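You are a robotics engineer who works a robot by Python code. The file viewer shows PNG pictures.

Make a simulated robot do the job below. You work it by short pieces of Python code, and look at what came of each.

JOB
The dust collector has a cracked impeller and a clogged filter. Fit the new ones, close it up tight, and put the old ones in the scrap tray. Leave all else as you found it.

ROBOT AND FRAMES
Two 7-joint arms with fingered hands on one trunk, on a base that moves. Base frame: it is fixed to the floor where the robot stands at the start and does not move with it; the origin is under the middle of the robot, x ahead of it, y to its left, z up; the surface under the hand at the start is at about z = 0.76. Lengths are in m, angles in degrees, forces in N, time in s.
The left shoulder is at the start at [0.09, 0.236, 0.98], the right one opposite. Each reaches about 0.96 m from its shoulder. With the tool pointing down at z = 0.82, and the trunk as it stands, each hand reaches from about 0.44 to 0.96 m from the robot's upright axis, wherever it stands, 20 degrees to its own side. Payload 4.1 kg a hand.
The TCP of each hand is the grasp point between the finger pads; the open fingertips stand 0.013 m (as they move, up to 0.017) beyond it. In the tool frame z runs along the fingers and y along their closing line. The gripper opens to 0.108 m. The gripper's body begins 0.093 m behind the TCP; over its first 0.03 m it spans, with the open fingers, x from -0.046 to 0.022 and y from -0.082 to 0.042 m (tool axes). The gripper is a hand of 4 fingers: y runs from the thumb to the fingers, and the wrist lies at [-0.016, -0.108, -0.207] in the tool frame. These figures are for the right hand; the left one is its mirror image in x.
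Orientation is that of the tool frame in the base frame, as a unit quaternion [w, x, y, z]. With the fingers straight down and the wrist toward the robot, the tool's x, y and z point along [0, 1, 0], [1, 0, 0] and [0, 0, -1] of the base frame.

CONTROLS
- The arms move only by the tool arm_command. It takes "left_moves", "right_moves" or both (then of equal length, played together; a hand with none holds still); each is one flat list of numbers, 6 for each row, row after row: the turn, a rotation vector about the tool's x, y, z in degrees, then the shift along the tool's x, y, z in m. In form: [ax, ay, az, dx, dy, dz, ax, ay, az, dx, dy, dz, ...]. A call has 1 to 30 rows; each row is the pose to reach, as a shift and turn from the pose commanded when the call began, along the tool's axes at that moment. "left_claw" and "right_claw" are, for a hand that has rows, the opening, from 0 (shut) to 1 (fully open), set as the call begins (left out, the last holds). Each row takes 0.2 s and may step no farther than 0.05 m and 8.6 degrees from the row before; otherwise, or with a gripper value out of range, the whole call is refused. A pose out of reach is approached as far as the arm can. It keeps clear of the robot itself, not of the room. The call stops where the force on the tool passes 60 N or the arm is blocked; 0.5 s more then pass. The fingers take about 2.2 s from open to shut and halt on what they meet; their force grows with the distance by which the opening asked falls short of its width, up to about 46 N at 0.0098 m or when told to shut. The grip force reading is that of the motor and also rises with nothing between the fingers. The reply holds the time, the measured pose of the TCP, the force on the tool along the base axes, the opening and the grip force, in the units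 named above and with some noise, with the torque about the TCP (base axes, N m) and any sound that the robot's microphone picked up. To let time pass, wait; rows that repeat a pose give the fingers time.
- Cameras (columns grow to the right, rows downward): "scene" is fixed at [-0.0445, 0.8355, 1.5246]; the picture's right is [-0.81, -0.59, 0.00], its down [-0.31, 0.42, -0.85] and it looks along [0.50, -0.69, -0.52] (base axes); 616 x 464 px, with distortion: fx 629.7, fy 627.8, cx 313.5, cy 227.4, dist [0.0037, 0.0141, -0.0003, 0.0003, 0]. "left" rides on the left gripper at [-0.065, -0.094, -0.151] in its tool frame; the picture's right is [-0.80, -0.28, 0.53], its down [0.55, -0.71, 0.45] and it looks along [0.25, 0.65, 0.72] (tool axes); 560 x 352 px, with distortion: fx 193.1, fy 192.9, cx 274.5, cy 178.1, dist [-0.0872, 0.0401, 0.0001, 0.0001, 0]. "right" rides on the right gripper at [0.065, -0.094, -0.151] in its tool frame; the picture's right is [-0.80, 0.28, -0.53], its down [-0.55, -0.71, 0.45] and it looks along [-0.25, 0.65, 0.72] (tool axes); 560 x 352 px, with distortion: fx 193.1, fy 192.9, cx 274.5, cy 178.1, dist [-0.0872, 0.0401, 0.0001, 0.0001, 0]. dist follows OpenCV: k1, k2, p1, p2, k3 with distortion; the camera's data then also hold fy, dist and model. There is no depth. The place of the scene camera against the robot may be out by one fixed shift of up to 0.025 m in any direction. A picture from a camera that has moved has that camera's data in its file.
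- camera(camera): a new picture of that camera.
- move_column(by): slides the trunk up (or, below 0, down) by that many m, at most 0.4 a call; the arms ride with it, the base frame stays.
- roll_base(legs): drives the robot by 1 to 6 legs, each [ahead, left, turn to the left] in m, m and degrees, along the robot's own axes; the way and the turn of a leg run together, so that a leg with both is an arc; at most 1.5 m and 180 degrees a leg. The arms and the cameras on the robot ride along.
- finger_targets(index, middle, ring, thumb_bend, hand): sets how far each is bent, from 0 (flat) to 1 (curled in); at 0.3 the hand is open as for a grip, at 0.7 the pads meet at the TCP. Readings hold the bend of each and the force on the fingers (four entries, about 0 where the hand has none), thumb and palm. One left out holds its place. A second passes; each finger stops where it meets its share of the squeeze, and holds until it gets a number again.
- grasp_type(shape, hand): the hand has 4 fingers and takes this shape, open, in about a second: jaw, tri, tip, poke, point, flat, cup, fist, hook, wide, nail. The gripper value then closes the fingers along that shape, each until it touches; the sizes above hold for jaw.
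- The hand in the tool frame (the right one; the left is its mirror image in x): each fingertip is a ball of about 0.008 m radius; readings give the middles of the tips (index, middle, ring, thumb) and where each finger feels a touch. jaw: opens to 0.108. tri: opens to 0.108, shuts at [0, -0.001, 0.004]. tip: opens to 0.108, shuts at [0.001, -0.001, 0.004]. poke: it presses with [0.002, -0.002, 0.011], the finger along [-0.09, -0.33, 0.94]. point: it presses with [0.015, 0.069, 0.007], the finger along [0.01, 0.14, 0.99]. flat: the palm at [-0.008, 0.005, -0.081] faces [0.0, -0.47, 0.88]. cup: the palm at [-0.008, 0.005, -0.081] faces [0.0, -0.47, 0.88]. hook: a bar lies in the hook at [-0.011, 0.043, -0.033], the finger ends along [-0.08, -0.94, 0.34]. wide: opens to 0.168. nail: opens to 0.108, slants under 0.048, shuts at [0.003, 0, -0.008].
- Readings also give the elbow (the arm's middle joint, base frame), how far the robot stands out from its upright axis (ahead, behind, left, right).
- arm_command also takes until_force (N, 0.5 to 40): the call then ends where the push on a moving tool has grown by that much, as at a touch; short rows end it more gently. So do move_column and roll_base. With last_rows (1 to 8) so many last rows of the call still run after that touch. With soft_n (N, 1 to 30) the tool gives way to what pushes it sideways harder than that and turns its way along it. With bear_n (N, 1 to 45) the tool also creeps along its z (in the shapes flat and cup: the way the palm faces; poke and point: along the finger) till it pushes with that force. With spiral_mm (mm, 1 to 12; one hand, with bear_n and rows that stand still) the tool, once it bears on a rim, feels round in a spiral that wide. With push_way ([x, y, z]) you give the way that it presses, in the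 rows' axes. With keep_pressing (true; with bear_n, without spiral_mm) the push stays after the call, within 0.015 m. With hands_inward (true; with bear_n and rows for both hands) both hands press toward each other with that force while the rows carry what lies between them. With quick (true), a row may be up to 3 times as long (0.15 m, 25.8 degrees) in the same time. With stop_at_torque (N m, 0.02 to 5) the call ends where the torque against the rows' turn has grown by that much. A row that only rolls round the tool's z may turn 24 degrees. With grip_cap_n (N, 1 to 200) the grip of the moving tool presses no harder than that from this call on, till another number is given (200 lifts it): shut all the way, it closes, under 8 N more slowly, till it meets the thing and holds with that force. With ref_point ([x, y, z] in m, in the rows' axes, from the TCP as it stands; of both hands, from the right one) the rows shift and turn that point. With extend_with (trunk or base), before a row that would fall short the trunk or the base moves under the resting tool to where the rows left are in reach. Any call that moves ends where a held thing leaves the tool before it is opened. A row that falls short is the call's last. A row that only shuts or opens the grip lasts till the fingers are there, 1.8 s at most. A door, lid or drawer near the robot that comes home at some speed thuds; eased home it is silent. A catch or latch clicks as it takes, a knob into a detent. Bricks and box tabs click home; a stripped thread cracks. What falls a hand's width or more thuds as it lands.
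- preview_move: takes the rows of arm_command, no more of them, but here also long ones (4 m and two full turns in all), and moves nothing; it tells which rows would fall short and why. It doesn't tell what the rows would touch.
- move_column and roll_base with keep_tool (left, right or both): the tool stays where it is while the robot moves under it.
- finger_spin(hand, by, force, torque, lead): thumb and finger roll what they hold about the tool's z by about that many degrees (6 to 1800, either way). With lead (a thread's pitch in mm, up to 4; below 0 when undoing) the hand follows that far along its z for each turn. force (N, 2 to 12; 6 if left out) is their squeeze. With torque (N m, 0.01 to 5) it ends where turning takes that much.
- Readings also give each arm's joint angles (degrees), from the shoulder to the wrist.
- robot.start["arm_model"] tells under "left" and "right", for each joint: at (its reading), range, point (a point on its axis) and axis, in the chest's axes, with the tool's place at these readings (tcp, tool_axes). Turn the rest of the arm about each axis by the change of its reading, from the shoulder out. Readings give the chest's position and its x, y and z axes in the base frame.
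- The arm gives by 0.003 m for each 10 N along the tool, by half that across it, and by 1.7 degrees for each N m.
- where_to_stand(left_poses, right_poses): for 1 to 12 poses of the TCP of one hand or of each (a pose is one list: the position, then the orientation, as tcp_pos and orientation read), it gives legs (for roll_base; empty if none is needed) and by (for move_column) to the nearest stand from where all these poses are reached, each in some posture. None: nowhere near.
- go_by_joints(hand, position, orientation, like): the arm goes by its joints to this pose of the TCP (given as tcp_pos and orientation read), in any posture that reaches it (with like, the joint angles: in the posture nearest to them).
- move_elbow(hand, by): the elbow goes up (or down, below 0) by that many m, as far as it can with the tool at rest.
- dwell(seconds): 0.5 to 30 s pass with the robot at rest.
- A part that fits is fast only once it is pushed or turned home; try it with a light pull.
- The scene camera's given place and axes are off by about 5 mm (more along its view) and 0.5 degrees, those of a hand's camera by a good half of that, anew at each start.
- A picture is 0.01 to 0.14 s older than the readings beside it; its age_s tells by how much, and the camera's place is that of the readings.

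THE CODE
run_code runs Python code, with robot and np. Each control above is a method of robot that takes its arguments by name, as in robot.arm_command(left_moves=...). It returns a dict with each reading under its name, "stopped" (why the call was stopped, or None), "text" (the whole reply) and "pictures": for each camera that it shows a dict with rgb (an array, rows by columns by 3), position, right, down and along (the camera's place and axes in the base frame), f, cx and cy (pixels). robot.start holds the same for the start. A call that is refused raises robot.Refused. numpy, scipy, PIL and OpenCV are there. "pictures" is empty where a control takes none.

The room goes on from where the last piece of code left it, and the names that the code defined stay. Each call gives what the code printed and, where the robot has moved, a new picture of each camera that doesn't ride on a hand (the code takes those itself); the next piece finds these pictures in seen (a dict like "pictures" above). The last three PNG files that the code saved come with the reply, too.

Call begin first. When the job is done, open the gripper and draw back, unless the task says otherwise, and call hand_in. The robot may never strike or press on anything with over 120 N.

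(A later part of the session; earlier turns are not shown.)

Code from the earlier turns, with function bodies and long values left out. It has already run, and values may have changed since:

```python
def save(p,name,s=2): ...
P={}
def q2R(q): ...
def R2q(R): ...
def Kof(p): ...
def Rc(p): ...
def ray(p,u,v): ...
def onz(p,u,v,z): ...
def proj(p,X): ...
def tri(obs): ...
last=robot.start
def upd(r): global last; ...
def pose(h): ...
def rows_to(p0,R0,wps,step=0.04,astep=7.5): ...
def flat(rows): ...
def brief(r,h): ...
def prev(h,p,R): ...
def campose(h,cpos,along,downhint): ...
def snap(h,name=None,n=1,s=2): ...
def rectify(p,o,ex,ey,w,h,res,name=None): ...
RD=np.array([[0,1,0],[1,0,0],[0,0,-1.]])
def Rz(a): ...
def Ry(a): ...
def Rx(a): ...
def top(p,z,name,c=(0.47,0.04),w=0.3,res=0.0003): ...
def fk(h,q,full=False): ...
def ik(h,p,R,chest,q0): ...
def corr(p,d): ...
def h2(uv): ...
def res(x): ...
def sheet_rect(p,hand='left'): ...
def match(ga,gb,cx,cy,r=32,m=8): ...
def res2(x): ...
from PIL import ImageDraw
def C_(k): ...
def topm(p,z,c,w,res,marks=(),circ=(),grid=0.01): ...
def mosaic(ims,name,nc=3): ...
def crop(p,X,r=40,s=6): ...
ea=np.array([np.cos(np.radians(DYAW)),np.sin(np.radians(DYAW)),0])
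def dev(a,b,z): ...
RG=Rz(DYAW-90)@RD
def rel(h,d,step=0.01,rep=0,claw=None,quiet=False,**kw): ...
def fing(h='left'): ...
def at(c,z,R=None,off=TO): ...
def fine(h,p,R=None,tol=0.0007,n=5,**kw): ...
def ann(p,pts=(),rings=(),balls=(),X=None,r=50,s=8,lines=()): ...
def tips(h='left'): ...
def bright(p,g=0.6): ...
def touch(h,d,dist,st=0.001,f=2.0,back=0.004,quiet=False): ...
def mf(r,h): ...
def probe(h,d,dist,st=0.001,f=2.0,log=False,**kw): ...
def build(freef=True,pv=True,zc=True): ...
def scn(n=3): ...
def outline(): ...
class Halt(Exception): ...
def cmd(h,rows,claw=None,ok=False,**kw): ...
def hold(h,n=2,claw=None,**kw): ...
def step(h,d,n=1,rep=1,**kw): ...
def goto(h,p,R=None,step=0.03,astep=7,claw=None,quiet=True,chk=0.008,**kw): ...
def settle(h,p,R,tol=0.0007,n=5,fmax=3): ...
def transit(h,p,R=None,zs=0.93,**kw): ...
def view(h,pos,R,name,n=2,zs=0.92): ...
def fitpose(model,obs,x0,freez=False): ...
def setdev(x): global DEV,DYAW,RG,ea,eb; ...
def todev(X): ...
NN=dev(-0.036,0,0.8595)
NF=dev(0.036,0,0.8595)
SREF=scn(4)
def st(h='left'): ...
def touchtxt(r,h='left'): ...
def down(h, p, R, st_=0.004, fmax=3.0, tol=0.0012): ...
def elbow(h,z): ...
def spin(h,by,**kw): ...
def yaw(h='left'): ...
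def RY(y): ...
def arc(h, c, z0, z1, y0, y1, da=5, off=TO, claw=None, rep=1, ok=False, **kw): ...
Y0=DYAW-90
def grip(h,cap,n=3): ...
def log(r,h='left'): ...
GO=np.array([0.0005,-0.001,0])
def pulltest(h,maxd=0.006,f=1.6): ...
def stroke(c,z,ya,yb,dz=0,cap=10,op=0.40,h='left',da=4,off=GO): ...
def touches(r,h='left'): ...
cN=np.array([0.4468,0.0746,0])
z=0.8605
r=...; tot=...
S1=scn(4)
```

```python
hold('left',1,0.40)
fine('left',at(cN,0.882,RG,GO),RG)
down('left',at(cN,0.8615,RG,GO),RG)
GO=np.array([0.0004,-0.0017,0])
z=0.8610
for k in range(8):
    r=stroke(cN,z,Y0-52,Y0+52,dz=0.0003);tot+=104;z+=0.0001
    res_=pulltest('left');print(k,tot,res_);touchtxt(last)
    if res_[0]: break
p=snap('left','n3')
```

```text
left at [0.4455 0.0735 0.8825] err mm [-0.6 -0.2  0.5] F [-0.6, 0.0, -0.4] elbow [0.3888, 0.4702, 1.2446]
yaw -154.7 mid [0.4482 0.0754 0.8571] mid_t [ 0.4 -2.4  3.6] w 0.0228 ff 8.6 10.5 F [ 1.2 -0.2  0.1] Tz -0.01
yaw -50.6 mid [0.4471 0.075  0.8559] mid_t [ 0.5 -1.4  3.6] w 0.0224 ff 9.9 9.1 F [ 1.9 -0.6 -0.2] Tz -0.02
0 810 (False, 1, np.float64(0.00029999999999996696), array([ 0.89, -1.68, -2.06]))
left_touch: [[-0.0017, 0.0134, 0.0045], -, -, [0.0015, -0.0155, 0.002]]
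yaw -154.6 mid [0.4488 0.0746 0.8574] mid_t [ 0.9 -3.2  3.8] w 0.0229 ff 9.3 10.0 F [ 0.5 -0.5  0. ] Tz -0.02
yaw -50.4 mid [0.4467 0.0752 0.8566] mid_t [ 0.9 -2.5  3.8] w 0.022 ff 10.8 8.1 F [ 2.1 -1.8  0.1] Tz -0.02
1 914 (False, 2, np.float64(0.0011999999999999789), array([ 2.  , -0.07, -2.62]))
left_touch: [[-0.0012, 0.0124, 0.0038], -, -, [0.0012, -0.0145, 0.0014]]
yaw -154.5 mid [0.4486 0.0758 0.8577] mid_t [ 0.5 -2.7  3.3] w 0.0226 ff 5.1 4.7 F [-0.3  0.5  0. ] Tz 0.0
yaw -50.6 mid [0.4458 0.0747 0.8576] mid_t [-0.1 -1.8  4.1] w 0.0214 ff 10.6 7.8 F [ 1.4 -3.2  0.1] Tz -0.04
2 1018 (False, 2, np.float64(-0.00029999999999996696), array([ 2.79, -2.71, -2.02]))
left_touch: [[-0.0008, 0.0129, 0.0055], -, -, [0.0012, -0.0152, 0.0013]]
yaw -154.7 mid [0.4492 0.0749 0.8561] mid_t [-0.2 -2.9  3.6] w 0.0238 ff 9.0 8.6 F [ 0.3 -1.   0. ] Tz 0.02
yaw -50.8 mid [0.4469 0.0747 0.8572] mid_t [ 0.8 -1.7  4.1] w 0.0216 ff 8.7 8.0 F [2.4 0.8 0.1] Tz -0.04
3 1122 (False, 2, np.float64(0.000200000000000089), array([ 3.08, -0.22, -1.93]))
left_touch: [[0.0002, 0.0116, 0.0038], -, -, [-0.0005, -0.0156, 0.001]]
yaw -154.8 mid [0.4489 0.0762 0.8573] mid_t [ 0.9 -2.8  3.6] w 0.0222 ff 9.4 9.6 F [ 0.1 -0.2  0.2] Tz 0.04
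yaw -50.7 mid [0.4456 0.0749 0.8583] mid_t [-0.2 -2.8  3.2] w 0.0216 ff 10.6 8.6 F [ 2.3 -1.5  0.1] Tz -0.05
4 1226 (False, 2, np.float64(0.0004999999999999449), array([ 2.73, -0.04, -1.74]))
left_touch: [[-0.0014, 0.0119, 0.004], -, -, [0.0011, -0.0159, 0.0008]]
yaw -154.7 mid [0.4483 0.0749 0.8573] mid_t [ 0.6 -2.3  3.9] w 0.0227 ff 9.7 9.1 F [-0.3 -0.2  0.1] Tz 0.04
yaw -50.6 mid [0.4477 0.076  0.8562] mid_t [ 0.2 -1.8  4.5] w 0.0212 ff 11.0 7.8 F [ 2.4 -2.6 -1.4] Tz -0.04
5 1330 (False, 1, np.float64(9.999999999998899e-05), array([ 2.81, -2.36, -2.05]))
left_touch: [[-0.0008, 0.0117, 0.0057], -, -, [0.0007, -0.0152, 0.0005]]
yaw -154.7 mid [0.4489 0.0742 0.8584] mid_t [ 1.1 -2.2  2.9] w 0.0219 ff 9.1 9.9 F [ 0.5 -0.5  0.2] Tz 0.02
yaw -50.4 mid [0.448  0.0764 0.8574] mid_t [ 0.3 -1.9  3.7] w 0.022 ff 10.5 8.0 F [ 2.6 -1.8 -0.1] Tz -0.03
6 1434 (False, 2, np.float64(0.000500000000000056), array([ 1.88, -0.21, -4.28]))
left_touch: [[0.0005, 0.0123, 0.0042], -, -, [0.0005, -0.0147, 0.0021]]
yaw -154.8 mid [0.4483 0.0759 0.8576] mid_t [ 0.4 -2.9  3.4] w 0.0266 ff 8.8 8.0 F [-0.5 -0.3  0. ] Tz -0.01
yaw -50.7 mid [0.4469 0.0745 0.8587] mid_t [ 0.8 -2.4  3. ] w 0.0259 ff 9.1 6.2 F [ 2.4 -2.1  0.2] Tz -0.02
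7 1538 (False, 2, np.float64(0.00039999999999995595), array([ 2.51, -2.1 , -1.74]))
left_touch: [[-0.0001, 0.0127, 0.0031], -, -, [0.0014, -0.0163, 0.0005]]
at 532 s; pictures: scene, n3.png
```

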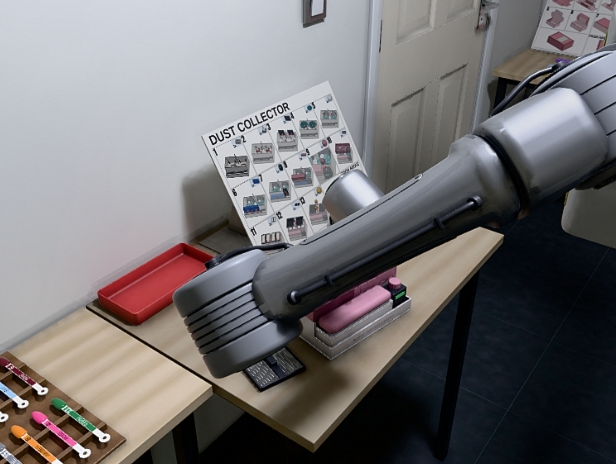

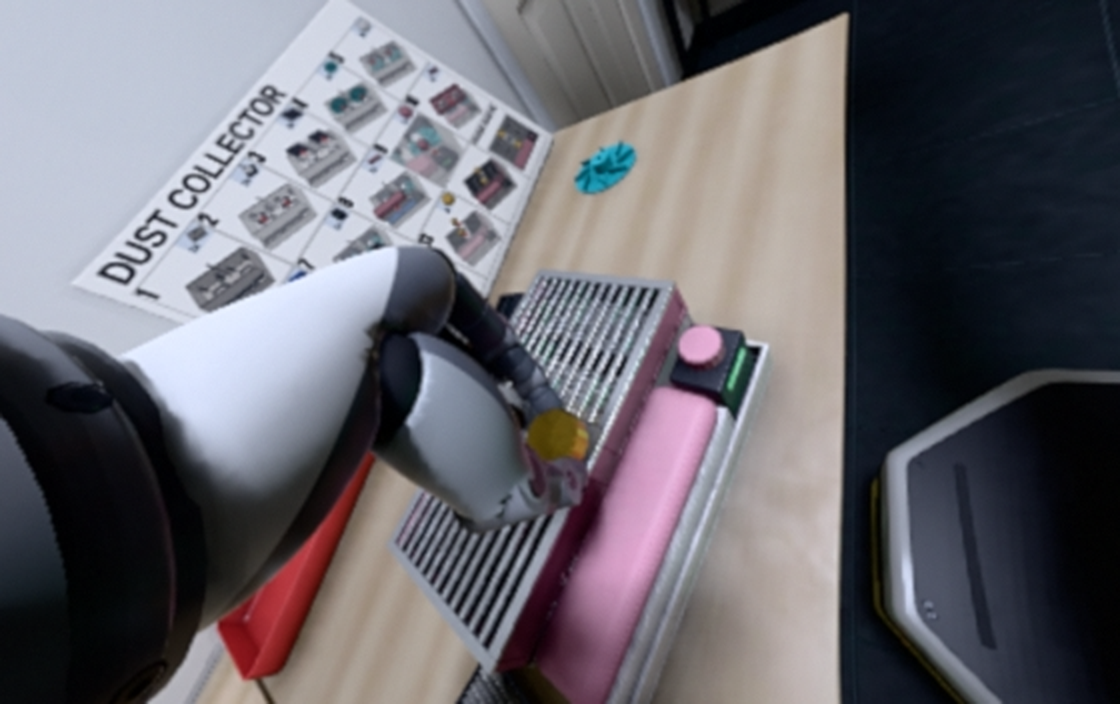

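```python
def nutheight(c,z0=0.886):
    hold('left',1,0.40,ok=True)
    goto('left',pose('left')[0]+[0,0,0.035])
    goto('left',at(c,0.895,RG),RG,claw=0.06);elbow('left',1.25)
    goto('left',pose('left')[0]+[0,0,0.06])
    return scn(4)
S2=nutheight(cN)
mosaic([crop(q,[0.47,0.06,0.85],30,9) for q in (SREF,S1,S2)],'m1.png',3)
def ymask(p):
    a=p['rgb'].astype(float);return np.clip(((a[...,0]+a[...,1])/2-a[...,2])/(a.sum(2)/3+10)-0.35,0,0.3)/0.3
def ycen(p,X,r=11):
    u,v=proj(p,X)[0];m=ymask(p);yy,xx=np.mgrid[:m.shape[0],:m.shape[1]];w=m*((xx-u)**2+(yy-v)**2<r*r)
    for i in range(3):
        u,v=(w*xx).sum()/w.sum(),(w*yy).sum()/w.sum();w=m*((xx-u)**2+(yy-v)**2<r*r)
    return np.array([u,v,w.sum()])
for q in (SREF,S1,S2): print(ycen(q,NN),ycen(q,NF))
print(proj(SREF,NN),proj(SREF,NN+[0,0,0.001]))
```

```text
elbow [0.3919, 0.4698, 1.2591] [71.8, 55.7, -97.4, 126.7, 82.0, -31.1, -22.5]
[351.3408 277.8935 173.7149] [323.2535 260.3124 159.7162]
[351.3682 277.1638 174.3798] [323.265  260.4128 165.5959]
[351.4127 276.4294 178.6952] [323.2529 260.5021 166.2799]
[[341.6618 280.9347]] [[341.6749 280.4806]]
at 539 s; pictures: scene, m1.png
```

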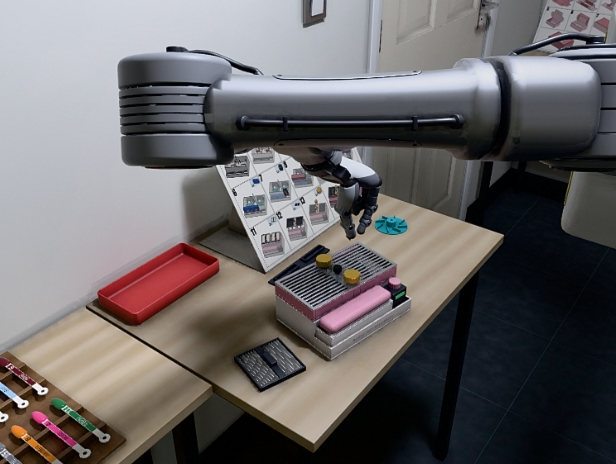

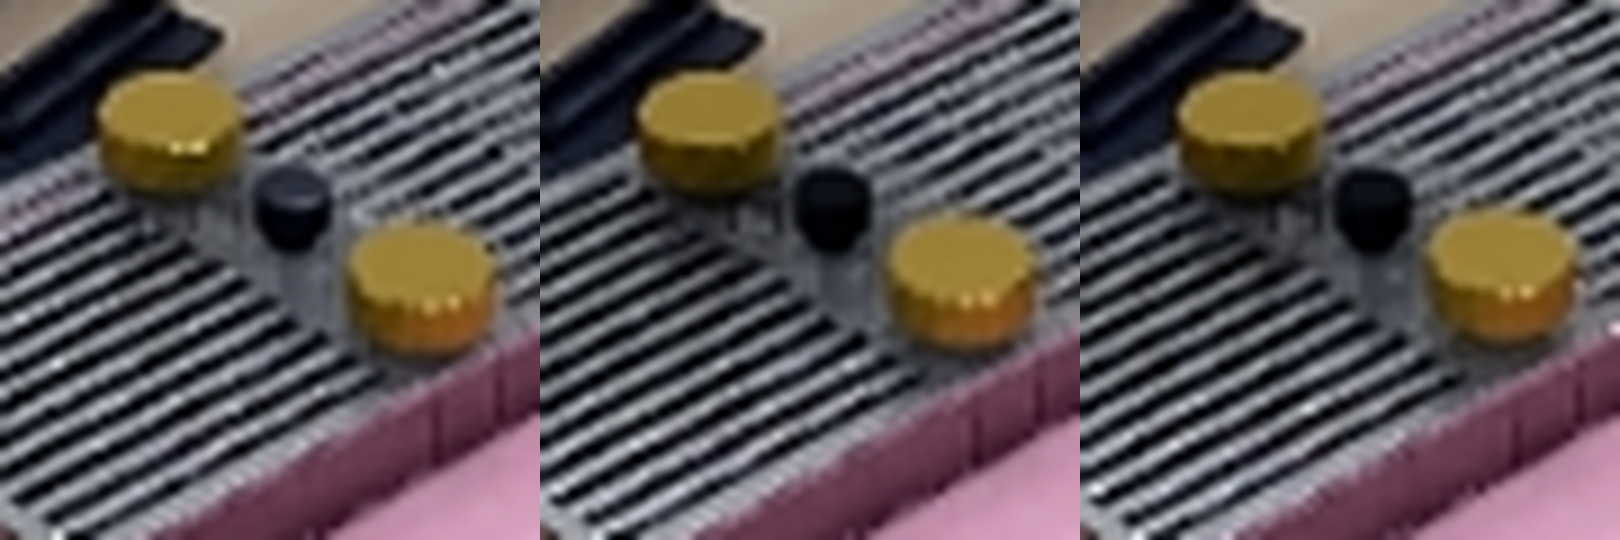

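```python
def relax(h,n=3,thr=1.2,k=0.00035,z=False,F0=None):
    for i in range(n):
        r=hold(h,4) if i==0 else r
        F=mf(r,h)-(0 if F0 is None else F0)
        if not z: F[2]=0
        if np.linalg.norm(F)<thr: break
        d=F*k;d*=min(1,0.0015/np.linalg.norm(d));r=step(h,d,1,3)
    return mf(r,h)
hold('left',1,0.40)
fine('left',at(cN,0.886,RG,GO),RG)
z=0.8625
down('left',at(cN,z,RG,GO),RG)
for k in range(8):
    r=stroke(cN,z,Y0-52,Y0+52,dz=0.0003);tot+=104;z+=0.00023
    relax('left')
    res_=pulltest('left',f=2.2);print(k,tot,res_);touchtxt(last)
    if res_[0]: break
p=snap('left','n3')
```

```text
left at [0.4461 0.0727 0.8861] err mm [ 0.1 -0.3  0.1] F [-0.3, 0.0, -0.3] elbow [0.3903, 0.469, 1.2491]
yaw -154.5 mid [0.4481 0.0753 0.8589] mid_t [ 0.6 -2.9  3.9] w 0.0243 ff 9.5 7.9 F [-0.6 -0.5 -0. ] Tz 0.01
yaw -50.5 mid [0.4474 0.0758 0.8598] mid_t [ 0.8 -2.   3.9] w 0.0232 ff 9.6 6.9 F [ 1.2 -2.8 -0.1] Tz 0.0
0 1642 (False, 2, np.float64(0.0010999999999999899), array([-0.2 ,  1.21, -2.29]))
left_touch: [[-0.0013, 0.0124, 0.0038], -, -, [0.0016, -0.0157, 0.0013]]
yaw -154.8 mid [0.447  0.0762 0.8601] mid_t [ 0.7 -2.6  3.6] w 0.0233 ff 10.1 9.0 F [-0.2 -0.4  0. ] Tz 0.03
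yaw -50.4 mid [0.4473 0.0767 0.859 ] mid_t [ 1.  -1.   4.4] w 0.0213 ff 9.9 7.3 F [ 1.2 -3.  -0.5] Tz 0.0
1 1746 (True, 6, np.float64(0.005199999999999982), array([-0.18, -0.08, -0.34]))
left_touch: [[-0.0013, 0.0124, 0.0037], -, -, [0.0005, -0.015, 0.0021]]
at 596 s; pictures: scene, n3.png
```

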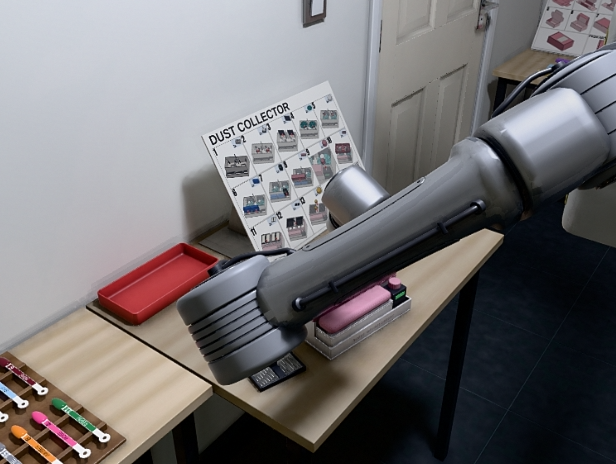

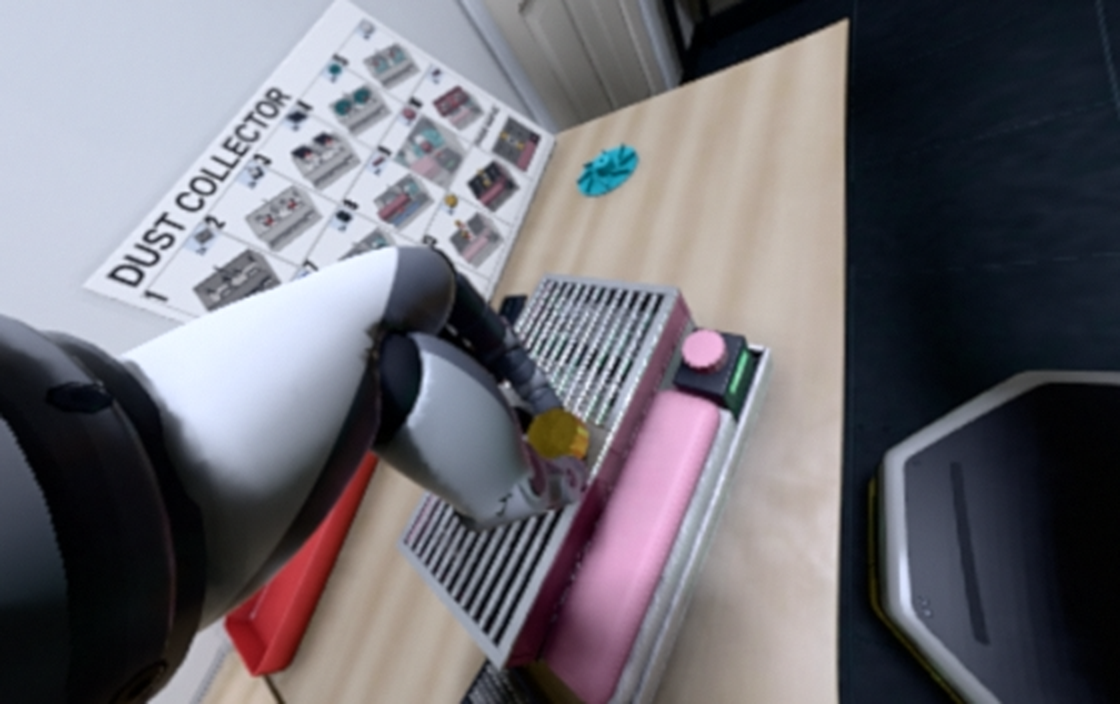

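```python
REC={}
REC['nutN_free']=dict(pose=pose('left'),tips=last['left_fingertips'],img=P['n3'])
def lift(h,d,st_=0.003,f=2.5,F0=None):
    for i in range(int(round(d/st_))):
        r=step(h,[0,0,st_],1,2);F=mf(r,h)-(0 if F0 is None else F0)
        if np.linalg.norm(F)>f: print('lift: force',F,'at',pose(h)[0]);return False
    return True
print(lift('left',0.021));st()
goto('left',pose('left')[0]+[0,0,0.04]);st()
p=snap('left','n4',n=2)
def tablemap(ks,name,z=0.761,c=(0.6,-0.03),w=0.8,res=0.001):
    ims=[]
    for k in ks:
        im=topm(C_(k),z,c,w,res);d=ImageDraw.Draw(im)
        for x in np.arange(0.3,1.0,0.1):
            v=(c[0]+w/2-x)/res;d.line([0,v,w/res,v],fill=(255,255,0));d.text((2,v),'%.1f'%x,fill=(255,0,0))
        for y in np.arange(-0.4,0.41,0.1):
            u=(c[1]+w/2-y)/res;d.line([u,0,u,w/res],fill=(255,255,0));d.text((u,2),'%.1f'%y,fill=(255,0,0))
        ims.append(im)
    mosaic(ims,name,2)
tablemap(['e2','c5'],'m1.png')
```

```text
True
left tcp [0.4479 0.073  0.8879] mid(tool) [-0.1 -2.3  3. ] mid(base) [0.4463 0.0747 0.8849] w 0.0218 ff [8.8, 0.0, 0.0, 0.0, 8.9, 0.0] F [-0.6, -0.2, 0.0] T [0.0, 0.04, 0.01] t 603.8
left tcp [0.4486 0.073  0.9292] mid(tool) [-0.1 -2.3  3. ] mid(base) [0.447  0.0747 0.9262] w 0.0216 ff [8.8, 0.0, 0.0, 0.1, 8.9, 0.0] F [0.4, -0.2, -0.5] T [0.0, -0.02, -0.04] t 604.9
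at 605 s; pictures: scene, n4.png, m1.png
```

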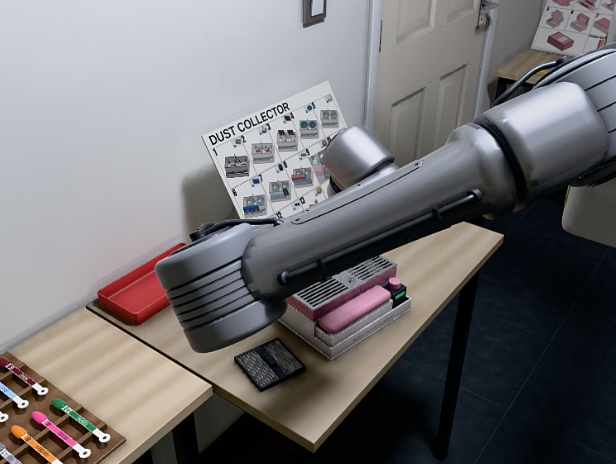

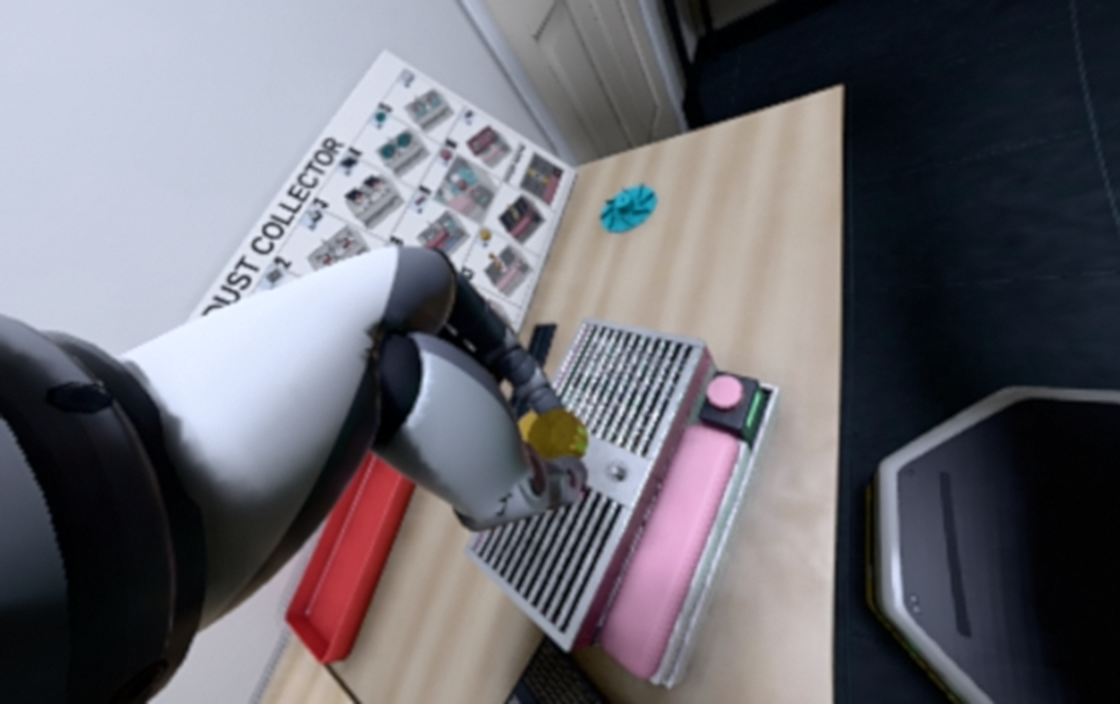

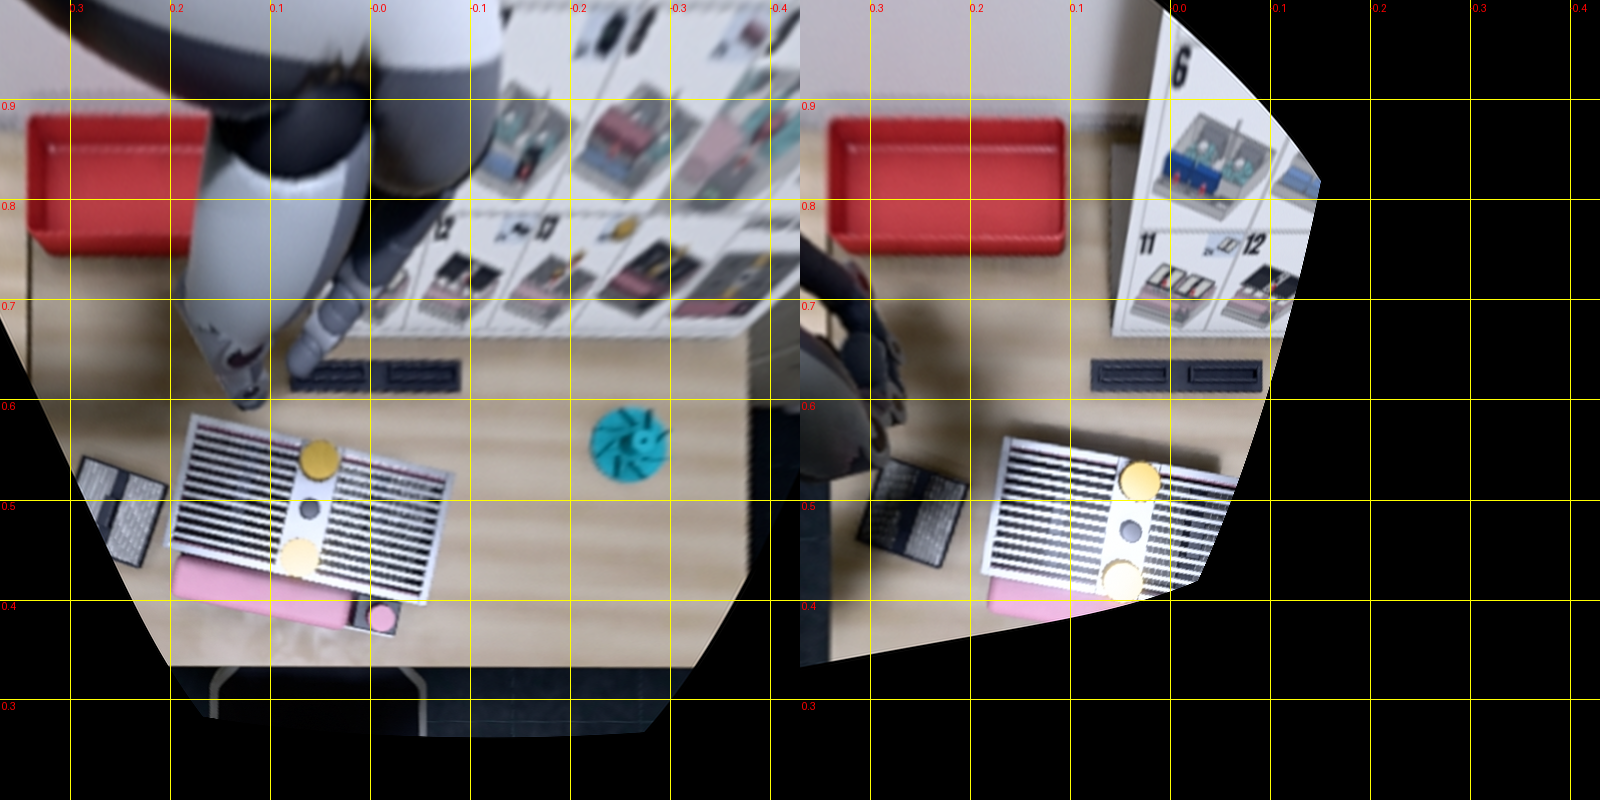

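```python
def setdown(h,c,R,zc,zs=0.91,f=1.2,off=None,F0=None):
    off=GO if off is None else off
    transit(h,at(c,zs,R,off),R,zs=zs)
    goto(h,at(c,zc+0.03,R,off),R)
    fine(h,at(c,zc+0.006,R,off),R,tol=0.001)
    return probe(h,[0,0,-1],0.014,f=f)
PN1=np.array([0.575,-0.15,0]);PN2=np.array([0.52,-0.15,0]);RT=RY(-90)
transit('left',at(PN1,0.92,RT,GO),RT,zs=0.92);elbow('left',1.2)
setdown('left',PN1,RT,0.7735);st()
p=snap('left','n5')
```

```text
elbow [0.4645, 0.2683, 1.2168] [76.5, 23.3, -85.4, 92.6, 82.1, -39.7, -6.9]
left at [ 0.5741 -0.153   0.78  ] err mm [-0.5 -1.3  0.5] F [-0.6, 0.5, -0.4] elbow [0.4387, 0.2305, 1.1346]
probe [ 0.5733 -0.1539  0.7735] F [0.4 0.8 2.8] T [-0.04, 0.03, 0.0] ff [12.4, 0.1, 0.1, 0.0, 9.2, 0.0] None
left tcp [ 0.5733 -0.1539  0.7735] mid(tool) [ 0.4 -3.4  2.9] mid(base) [ 0.5737 -0.1505  0.7705] w 0.0227 ff [12.4, 0.1, 0.1, 0.0, 9.2, 0.0] F [0.1, 0.4, 3.1] T [-0.04, 0.03, 0.0] t 625.6
at 626 s; pictures: scene, n5.png
```

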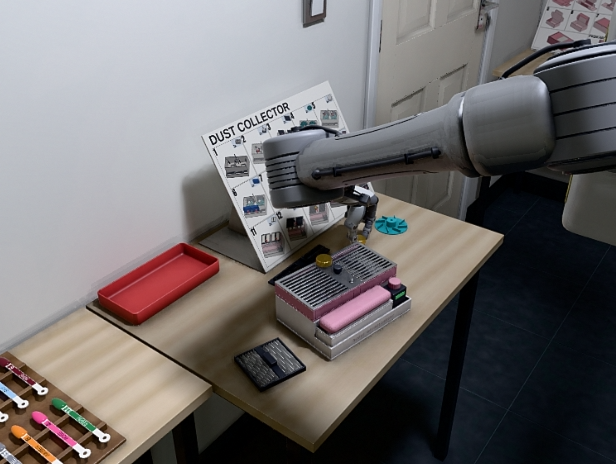

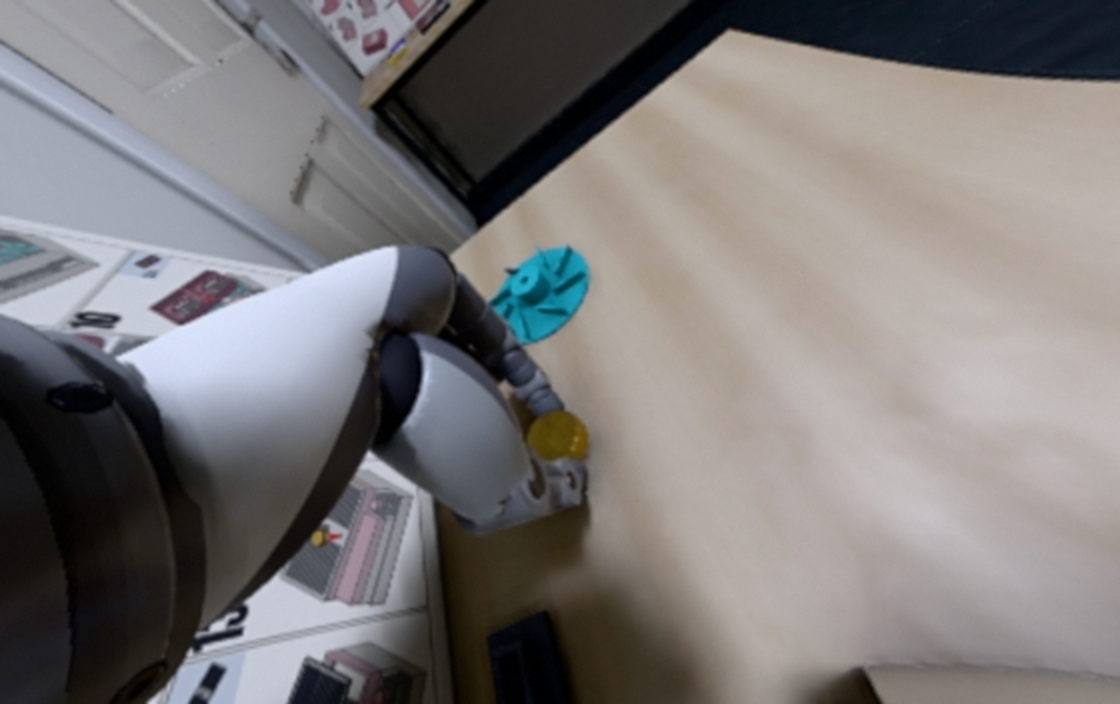

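```python
REC['nut1_put']=dict(pose=pose('left'),tips=last['left_fingertips'])
def release(h,op,up=0.04):
    step(h,[0,0,0.0007],1,1,ok=True)
    hold(h,2,op,ok=True)
    p0=pose(h)[0]
    for i in range(3):
        r=goto(h,p0+[0,0,up],step=0.01,ok=True)
        if not r['stopped']: break
release('left',0.42)
cF=cN+0.072*ea;print(cF,NF)
y=Y0-52
transit('left',at(cF,0.90,RY(y),GO),RY(y),zs=0.90);elbow('left',1.24)
fine('left',at(cF,0.875,RY(y),GO),RY(y))
down('left',at(cF,0.862,RY(y),GO),RY(y))
probe('left',[0,0,-1],0.005,f=0.8);step('left',[0,0,0.001],1,2,ok=True)
r=grip('left',12,10);log(r);touchtxt(r)
relax('left');z=pose('left')[0][2]
for i in range(14):
    r=arc('left',cF,z,z,y,y+1.5,da=1.5,off=GO,rep=3);y+=1.5;log(r)
touchtxt(r)
```

```text
[0.517  0.0588 0.    ] [0.5165 0.0593 0.8595]
elbow [0.4421, 0.3682, 1.2147] [70.5, 37.4, -78.3, 95.5, 115.0, -77.2, -90.4]
left at [0.5154 0.0581 0.8748] err mm [ 0.1 -0.3 -0.2] F [-0.1, -0.1, -0.9] elbow [0.438, 0.3623, 1.2003]
probe [0.5144 0.058  0.8603] F [0.5 0.6 2. ] T [-0.01, 0.07, -0.01] ff [2.0, 0.0, 0.0, 0.0, 0.0, 0.0] None
yaw -154.6 mid [0.5192 0.0595 0.8563] mid_t [ 1.  -4.4  3.2] w 0.0228 ff 13.7 9.8 F [-1.  -0.6  0.4] Tz 0.01
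left_touch: [[-0.0009, 0.0096, 0.0041], -, -, [0.0008, -0.0188, 0.0011]]
yaw -153.5 mid [0.5195 0.0597 0.856 ] mid_t [ 0.8 -5.2  3.2] w 0.0228 ff 12.9 10.8 F [-0.8  0.7 -0. ] Tz -0.07
yaw -152.1 mid [0.5193 0.0612 0.8558] mid_t [ 0.5 -6.2  3.7] w 0.0223 ff 12.0 11.3 F [0.1 1.2 0.2] Tz -0.06
yaw -150.3 mid [0.519  0.061  0.8559] mid_t [ 0.5 -6.2  3.7] w 0.021 ff 11.2 11.6 F [0.4 1.9 0.2] Tz -0.06
yaw -148.8 mid [0.5194 0.0613 0.8559] mid_t [ 0.5 -6.2  3.7] w 0.0217 ff 13.4 11.6 F [-0.4  1.2 -0.1] Tz -0.03
yaw -147.4 mid [0.5192 0.0613 0.8558] mid_t [ 0.4 -5.8  3.9] w 0.0215 ff 14.0 11.3 F [-1.8  1.4  0.1] Tz -0.05
yaw -146.1 mid [0.5191 0.061  0.8554] mid_t [ 0.7 -5.9  4.2] w 0.0217 ff 12.1 11.9 F [0.2 1.6 0.3] Tz -0.04
yaw -144.3 mid [0.5196 0.0611 0.8561] mid_t [ 0.7 -5.9  4.2] w 0.0217 ff 13.7 11.2 F [-1.   1.2 -0.2] Tz -0.1
yaw -143.0 mid [0.5194 0.0616 0.856 ] mid_t [ 0.7 -5.9  4.2] w 0.0217 ff 13.2 11.2 F [-0.3 -1.1 -0.4] Tz -0.1
yaw -141.4 mid [0.5189 0.0612 0.8566] mid_t [ 0.5 -5.2  3.6] w 0.0218 ff 13.3 11.1 F [-0.2 -0.7  0.2] Tz -0.06
yaw -140.1 mid [0.519  0.0613 0.8567] mid_t [ 0.5 -5.2  3.6] w 0.0217 ff 13.9 11.1 F [-0.5 -0.9 -0.2] Tz -0.05
yaw -138.7 mid [0.5189 0.0615 0.8566] mid_t [ 0.5 -5.2  3.6] w 0.0217 ff 13.3 11.2 F [ 0.2 -1.8 -0.1] Tz -0.07
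yaw -136.8 mid [0.5193 0.0622 0.8568] mid_t [ 0.7 -6.2  3.3] w 0.0218 ff 14.6 12.2 F [ 1.5 -0.8  2.3] Tz -0.12
yaw -135.3 mid [0.5196 0.062  0.8569] mid_t [ 0.7 -6.2  3.3] w 0.0218 ff 13.0 11.4 F [ 0.5 -0.6 -0.2] Tz -0.07
yaw -133.9 mid [0.5194 0.0622 0.8569] mid_t [ 0.7 -6.2  3.3] w 0.0218 ff 12.3 11.3 F [ 2.2 -1.2 -0. ] Tz -0.03
left_touch: [[0.0005, 0.0096, 0.0045], -, -, [0.0019, -0.0187, 0.0017]]
at 663 s; pictures: scene
```

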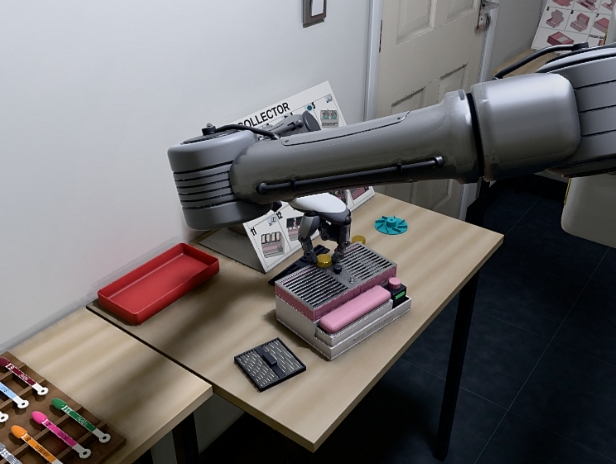

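```python
def gcen(r,h='left'):
    t=r[h+'_touch'];c=(np.array(t[0])+np.array(t[3]))/2;c[2]=0;return c
def tz(h,n=4): return np.mean([hold(h,1)[h+'_torque'][2] for i in range(n)])
g_=gcen(r);print(g_)
for i in range(8):
    r=arc('left',cF,z,z,y,y+10,da=2.5,off=g_,rep=3);y+=10;log(r);print('   Tz',tz('left').round(3));relax('left')
touchtxt(r)
p,R=pose('left');print(p+R@gcen(r))
```

```text
[ 0.0012 -0.0046  0.    ]
yaw -124.1 mid [0.5198 0.0609 0.8561] mid_t [ 0.7 -6.2  3.3] w 0.0218 ff 13.6 11.1 F [ 0.4 -1.   0.1] Tz -0.05
   Tz -0.073
yaw -114.0 mid [0.5195 0.0613 0.8558] mid_t [ 1.  -5.4  3.4] w 0.0219 ff 15.7 11.0 F [ 0.4 -1.2  1.3] Tz -0.02
   Tz -0.052
yaw -103.8 mid [0.5194 0.0615 0.8553] mid_t [ 0.9 -5.8  3.4] w 0.0219 ff 15.5 11.7 F [ 0.2 -0.5  2.1] Tz -0.04
   Tz -0.055
yaw -94.0 mid [0.518  0.0621 0.8562] mid_t [ 0.3 -6.3  3.4] w 0.0219 ff 11.7 12.4 F [ 1.9  1.6 -0.4] Tz -0.03
   Tz -0.053
yaw -83.7 mid [0.5181 0.0614 0.8561] mid_t [-0.1 -4.9  3.4] w 0.0219 ff 13.8 11.0 F [-0.2 -0.7  0.1] Tz -0.06
   Tz -0.023
yaw -73.9 mid [0.5188 0.0606 0.8558] mid_t [-0.1 -4.9  3.4] w 0.0219 ff 12.5 11.3 F [-0.4 -0.   0. ] Tz 0.0
   Tz -0.02
yaw -64.0 mid [0.5178 0.0603 0.8556] mid_t [ 0.1 -5.4  3.8] w 0.0221 ff 13.8 11.7 F [-0.6  0.4  1.4] Tz -0.03
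   Tz -0.03
yaw -53.7 mid [0.5184 0.0609 0.8562] mid_t [ 0.2 -5.1  3.6] w 0.0218 ff 11.6 11.1 F [-0.5 -0.6 -0.1] Tz -0.05
   Tz -0.025
left_touch: [[0.0, 0.0091, 0.0038], -, -, [0.0007, -0.0188, 0.0015]]
[0.5186 0.0609 0.8599]
at 694 s; pictures: scene
```

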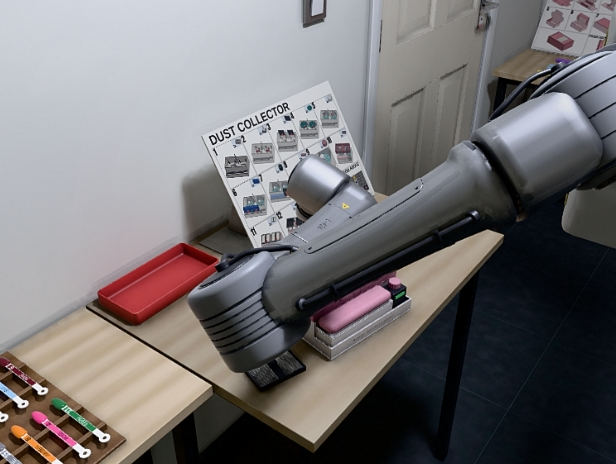

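```python
cF=np.array([0.5182,0.0603,0]);tot=100;z=0.8607
for k in range(19):
    r=stroke(cF,z,Y0-52,Y0+52,dz=0.0003);tot+=104
    if tot>700: z+=0.00023
    if tot>1450:
        relax('left');res_=pulltest('left',f=2.2);print(k,tot,res_);touchtxt(last)
        if res_[0]: break
p=snap('left','n3')
```

```text
yaw -154.7 mid [0.5186 0.061  0.8576] mid_t [ 0.  -2.3  3.4] w 0.023 ff 8.7 8.5 F [ 0.2 -0.1  0.2] Tz 0.01
yaw -50.5 mid [0.5174 0.0596 0.8568] mid_t [ 0.5 -1.8  3. ] w 0.0253 ff 8.7 7.8 F [ 2.4 -0.1  0.3] Tz -0.01
yaw -154.8 mid [0.5192 0.0604 0.8563] mid_t [ 1.  -0.9  4. ] w 0.0218 ff 9.1 10.1 F [ 0.6 -0.4 -0.1] Tz -0.01
yaw -51.0 mid [0.5188 0.0605 0.8579] mid_t [ 0.6 -0.9  3.4] w 0.0224 ff 10.5 9.3 F [ 0.5 -0.8 -1.8] Tz 0.01
yaw -154.4 mid [0.5195 0.061  0.8562] mid_t [ 0.3 -2.7  3.9] w 0.0199 ff 13.2 9.6 F [-0.4 -1.3  0.6] Tz 0.05
yaw -50.6 mid [0.5178 0.0605 0.8557] mid_t [ 0.5 -3.3  3.4] w 0.0199 ff 10.7 11.1 F [ 1.3  1.8 -0.3] Tz -0.04
yaw -154.3 mid [0.5198 0.0601 0.8558] mid_t [ 0.9 -3.2  3.6] w 0.0222 ff 9.9 9.3 F [ 0.1 -0.2  0.1] Tz 0.01
yaw -50.7 mid [0.5164 0.0604 0.857 ] mid_t [-0.3 -2.   3.8] w 0.0193 ff 9.6 8.2 F [ 2.  -0.9 -0.3] Tz 0.01
yaw -154.8 mid [0.5175 0.062  0.8565] mid_t [-0.1 -1.7  3.2] w 0.0203 ff 8.8 9.1 F [ 0.  -0.5  0.1] Tz 0.01
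yaw -50.7 mid [0.5185 0.0605 0.8548] mid_t [ 0.1 -1.9  4.2] w 0.0203 ff 4.5 5.1 F [-0.4  0.6 -0. ] Tz -0.01
yaw -154.5 mid [0.5192 0.0611 0.855 ] mid_t [ 0.4 -2.2  3.5] w 0.025 ff 8.3 9.5 F [0.6 0.1 0.2] Tz 0.05
yaw -50.8 mid [0.5168 0.0606 0.8553] mid_t [ 0.  -2.5  3.1] w 0.0228 ff 8.0 9.7 F [-0.1  1.2 -0.1] Tz -0.03
yaw -154.8 mid [0.5201 0.0606 0.858 ] mid_t [ 0.4 -1.4  3.8] w 0.0223 ff 5.6 5.9 F [ 0.2 -0.4  0.1] Tz -0.05
yaw -50.5 mid [0.5177 0.0612 0.8567] mid_t [-0.1 -2.   3.8] w 0.0222 ff 7.8 10.0 F [ 0.2  3.  -0. ] Tz -0.03
yaw -155.1 mid [0.5193 0.0616 0.8565] mid_t [ 0.  -1.4  3.8] w 0.026 ff 8.9 8.4 F [ 0.1 -0.3  0. ] Tz 0.03
yaw -51.0 mid [0.5171 0.0608 0.8571] mid_t [-0.1 -2.2  3.4] w 0.023 ff 8.1 9.3 F [-1.2  0.   0.1] Tz -0.01
yaw -154.5 mid [0.519  0.0614 0.8576] mid_t [ 0.3 -2.2  3.6] w 0.0237 ff 9.1 8.2 F [ 0.  -0.2  0.3] Tz 0.02
yaw -50.7 mid [0.5174 0.061  0.859 ] mid_t [ 0.5 -2.3  3.1] w 0.0224 ff 9.0 8.1 F [ 0.8 -2.  -0.2] Tz -0.05
yaw -154.6 mid [0.5186 0.0613 0.8571] mid_t [-0.2 -1.6  4. ] w 0.0211 ff 9.6 9.1 F [-0.4 -0.4  0.1] Tz 0.01
yaw -50.4 mid [0.518  0.0617 0.8583] mid_t [ 0.6 -2.8  3.3] w 0.0215 ff 8.4 9.3 F [ 1.8  2.3 -0.3] Tz -0.04
yaw -154.8 mid [0.5193 0.0604 0.8578] mid_t [ 0.2 -2.1  4. ] w 0.0259 ff 8.5 8.8 F [ 0.  -0.2  0. ] Tz 0.03
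yaw -51.0 mid [0.5155 0.0609 0.8596] mid_t [ 0.1 -2.3  3.8] w 0.0268 ff 3.0 3.8 F [-0.4  0.8 -0.1] Tz -0.02
yaw -154.4 mid [0.5192 0.0605 0.8585] mid_t [ 0.8 -2.1  3.3] w 0.0245 ff 9.2 8.4 F [ 0.  -0.2 -0.1] Tz 0.03
yaw -51.1 mid [0.5169 0.0612 0.8594] mid_t [ 0.8 -2.   4.4] w 0.0232 ff 3.9 3.5 F [ 1.3 -0.1 -0.8] Tz -0.05
yaw -154.7 mid [0.5179 0.0615 0.8586] mid_t [ 0.  -2.   3.4] w 0.022 ff 9.1 9.9 F [0.1 0.1 0.2] Tz 0.02
yaw -50.7 mid [0.5169 0.0618 0.8589] mid_t [ 0.2 -2.   3.3] w 0.0215 ff 10.5 8.4 F [ 3.9  0.3 -0.1] Tz -0.03
12 1452 (False, 2, np.float64(0.0017000000000000348), array([-2.25, -1.  , -4.17]))
left_touch: [[-0.0007, 0.0123, 0.0045], -, -, [0.0004, -0.0152, 0.0014]]
yaw -154.7 mid [0.5186 0.0606 0.8585] mid_t [ 0.1 -1.8  3.7] w 0.0242 ff 8.5 9.7 F [ 0.6  0.2 -0. ] Tz 0.01
yaw -50.6 mid [0.5167 0.0624 0.8607] mid_t [ 0.4 -2.6  3.4] w 0.0233 ff 3.6 4.8 F [-0.7  1.3  0.2] Tz -0.04
13 1556 (True, 6, np.float64(0.0046000000000000485), array([-0.31, -0.34,  1.42]))
left_touch: [[-0.0004, 0.0123, 0.0058], -, -, [0.0011, -0.0151, 0.0053]]
at 933 s; pictures: scene, n3.png
```

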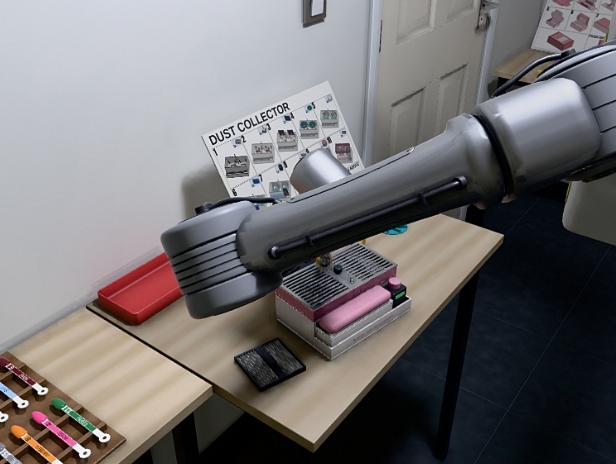

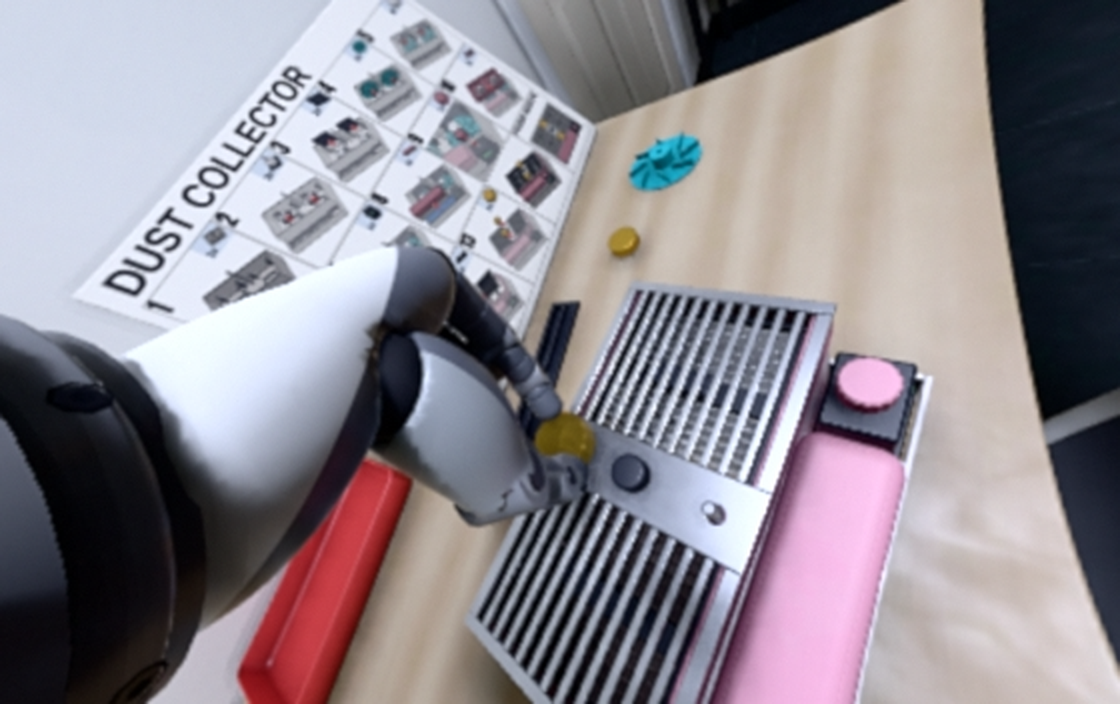

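```python
def grip(h,cap,n=4):
    r=hold(h,n,0.0,grip_cap_n=cap)
    for i in range(6):
        ff=r[h+'_finger forces']
        if min(ff[0]+ff[1]+ff[2],ff[4])>0.65*cap: break
        r=hold(h,3,0.0,grip_cap_n=cap)
    return r
z=0.8618
for k in range(6):
    r=stroke(cF,z,Y0-52,Y0+52,dz=0.0003);tot+=104;z+=0.0002
    relax('left');t0_=gcen(last);tz0=np.mean([last['left_touch'][i][2] for i in (0,3)]);res_=pulltest('left',f=2.2);print(k,tot,res_);touchtxt(last)
    if res_[0]: break
p=snap('left','n3')
```

```text
yaw -154.5 mid [0.5196 0.0593 0.8582] mid_t [ 0.8 -2.   3.6] w 0.0238 ff 8.1 9.8 F [ 0.6 -0.4  0.1] Tz 0.03
yaw -51.1 mid [0.5178 0.0609 0.8584] mid_t [ 0.8 -2.   3.6] w 0.0238 ff 8.7 9.4 F [ 1.5  2.  -0.3] Tz 0.0
0 1660 (True, 6, np.float64(0.007099999999999995), array([-0.02,  0.09, -0.54]))
left_touch: [[-0.0001, 0.012, 0.0031], -, -, [0.0003, -0.0151, 0.003]]
at 961 s; pictures: scene, n3.png
```

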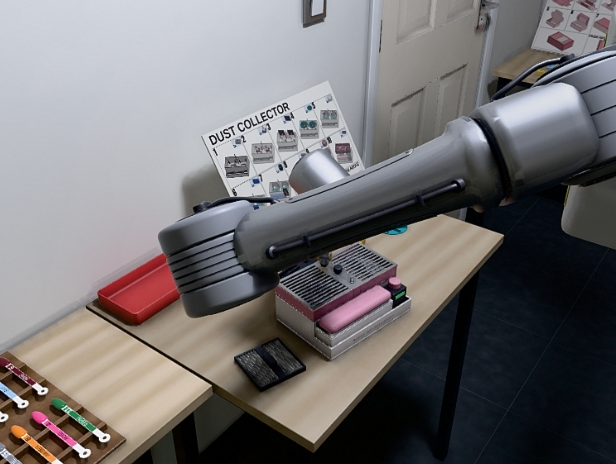

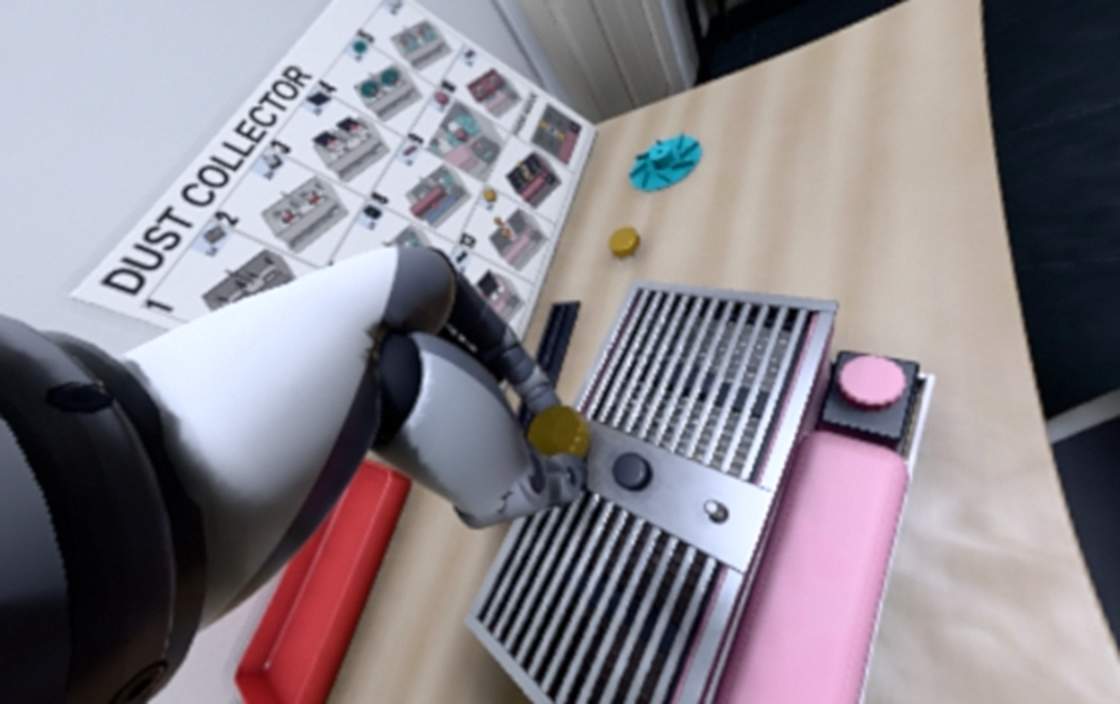

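```python
REC['nutF_free']=dict(pose=pose('left'),tips=last['left_fingertips'],img=P['n3'])
assert lift('left',0.015);st()
transit('left',at(PN2,0.92,RT,GO),RT,zs=0.92);elbow('left',1.2)
setdown('left',PN2,RT,0.7735);st()
REC['nut2_put']=dict(pose=pose('left'),tips=last['left_fingertips'])
p=snap('left','n5')
release('left',0.42)
hold('left',1,0.2)
view('left',[0.545,0.035,0.92],Rz(-100)@Ry(10)@RD,'f1')
view('left',[0.545,0.085,0.90],Rz(-40)@Ry(10)@RD,'f2');elbow('left',1.25)
```

```text
left tcp [0.5198 0.0591 0.8829] mid(tool) [ 0.7 -1.2  3.4] mid(base) [0.5196 0.0605 0.8796] w 0.0232 ff [9.2, 0.1, 0.0, 0.0, 9.2, 0.0] F [-0.4, 0.8, -0.5] T [-0.01, -0.02, 0.02] t 966.2
elbow [0.4607, 0.287, 1.2053] [74.0, 25.1, -86.5, 103.4, 69.1, -40.6, 6.5]
left at [ 0.5194 -0.1511  0.7799] err mm [-0.2  0.6  0.4] F [0.7, 0.4, -0.7] elbow [0.4332, 0.2621, 1.1142]
probe [ 0.5194 -0.1511  0.773 ] F [ 0.6 -0.9  3. ] T [0.0, -0.01, 0.0] ff [11.1, 0.0, 0.0, 0.0, 10.2, 0.0] None
left tcp [ 0.5194 -0.1511  0.773 ] mid(tool) [-0.4 -1.4  3.2] mid(base) [ 0.519  -0.1497  0.7697] w 0.0234 ff [11.1, 0.0, 0.0, 0.0, 10.2, 0.0] F [1.0, -1.3, 1.8] T [0.0, -0.01, 0.0] t 988.5
elbow [0.404, 0.4507, 1.2464] [70.6, 51.8, -96.9, 121.5, 40.6, -50.7, 63.1]
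at 1003 s; pictures: scene, n5.png, f1.png, f2.png
```

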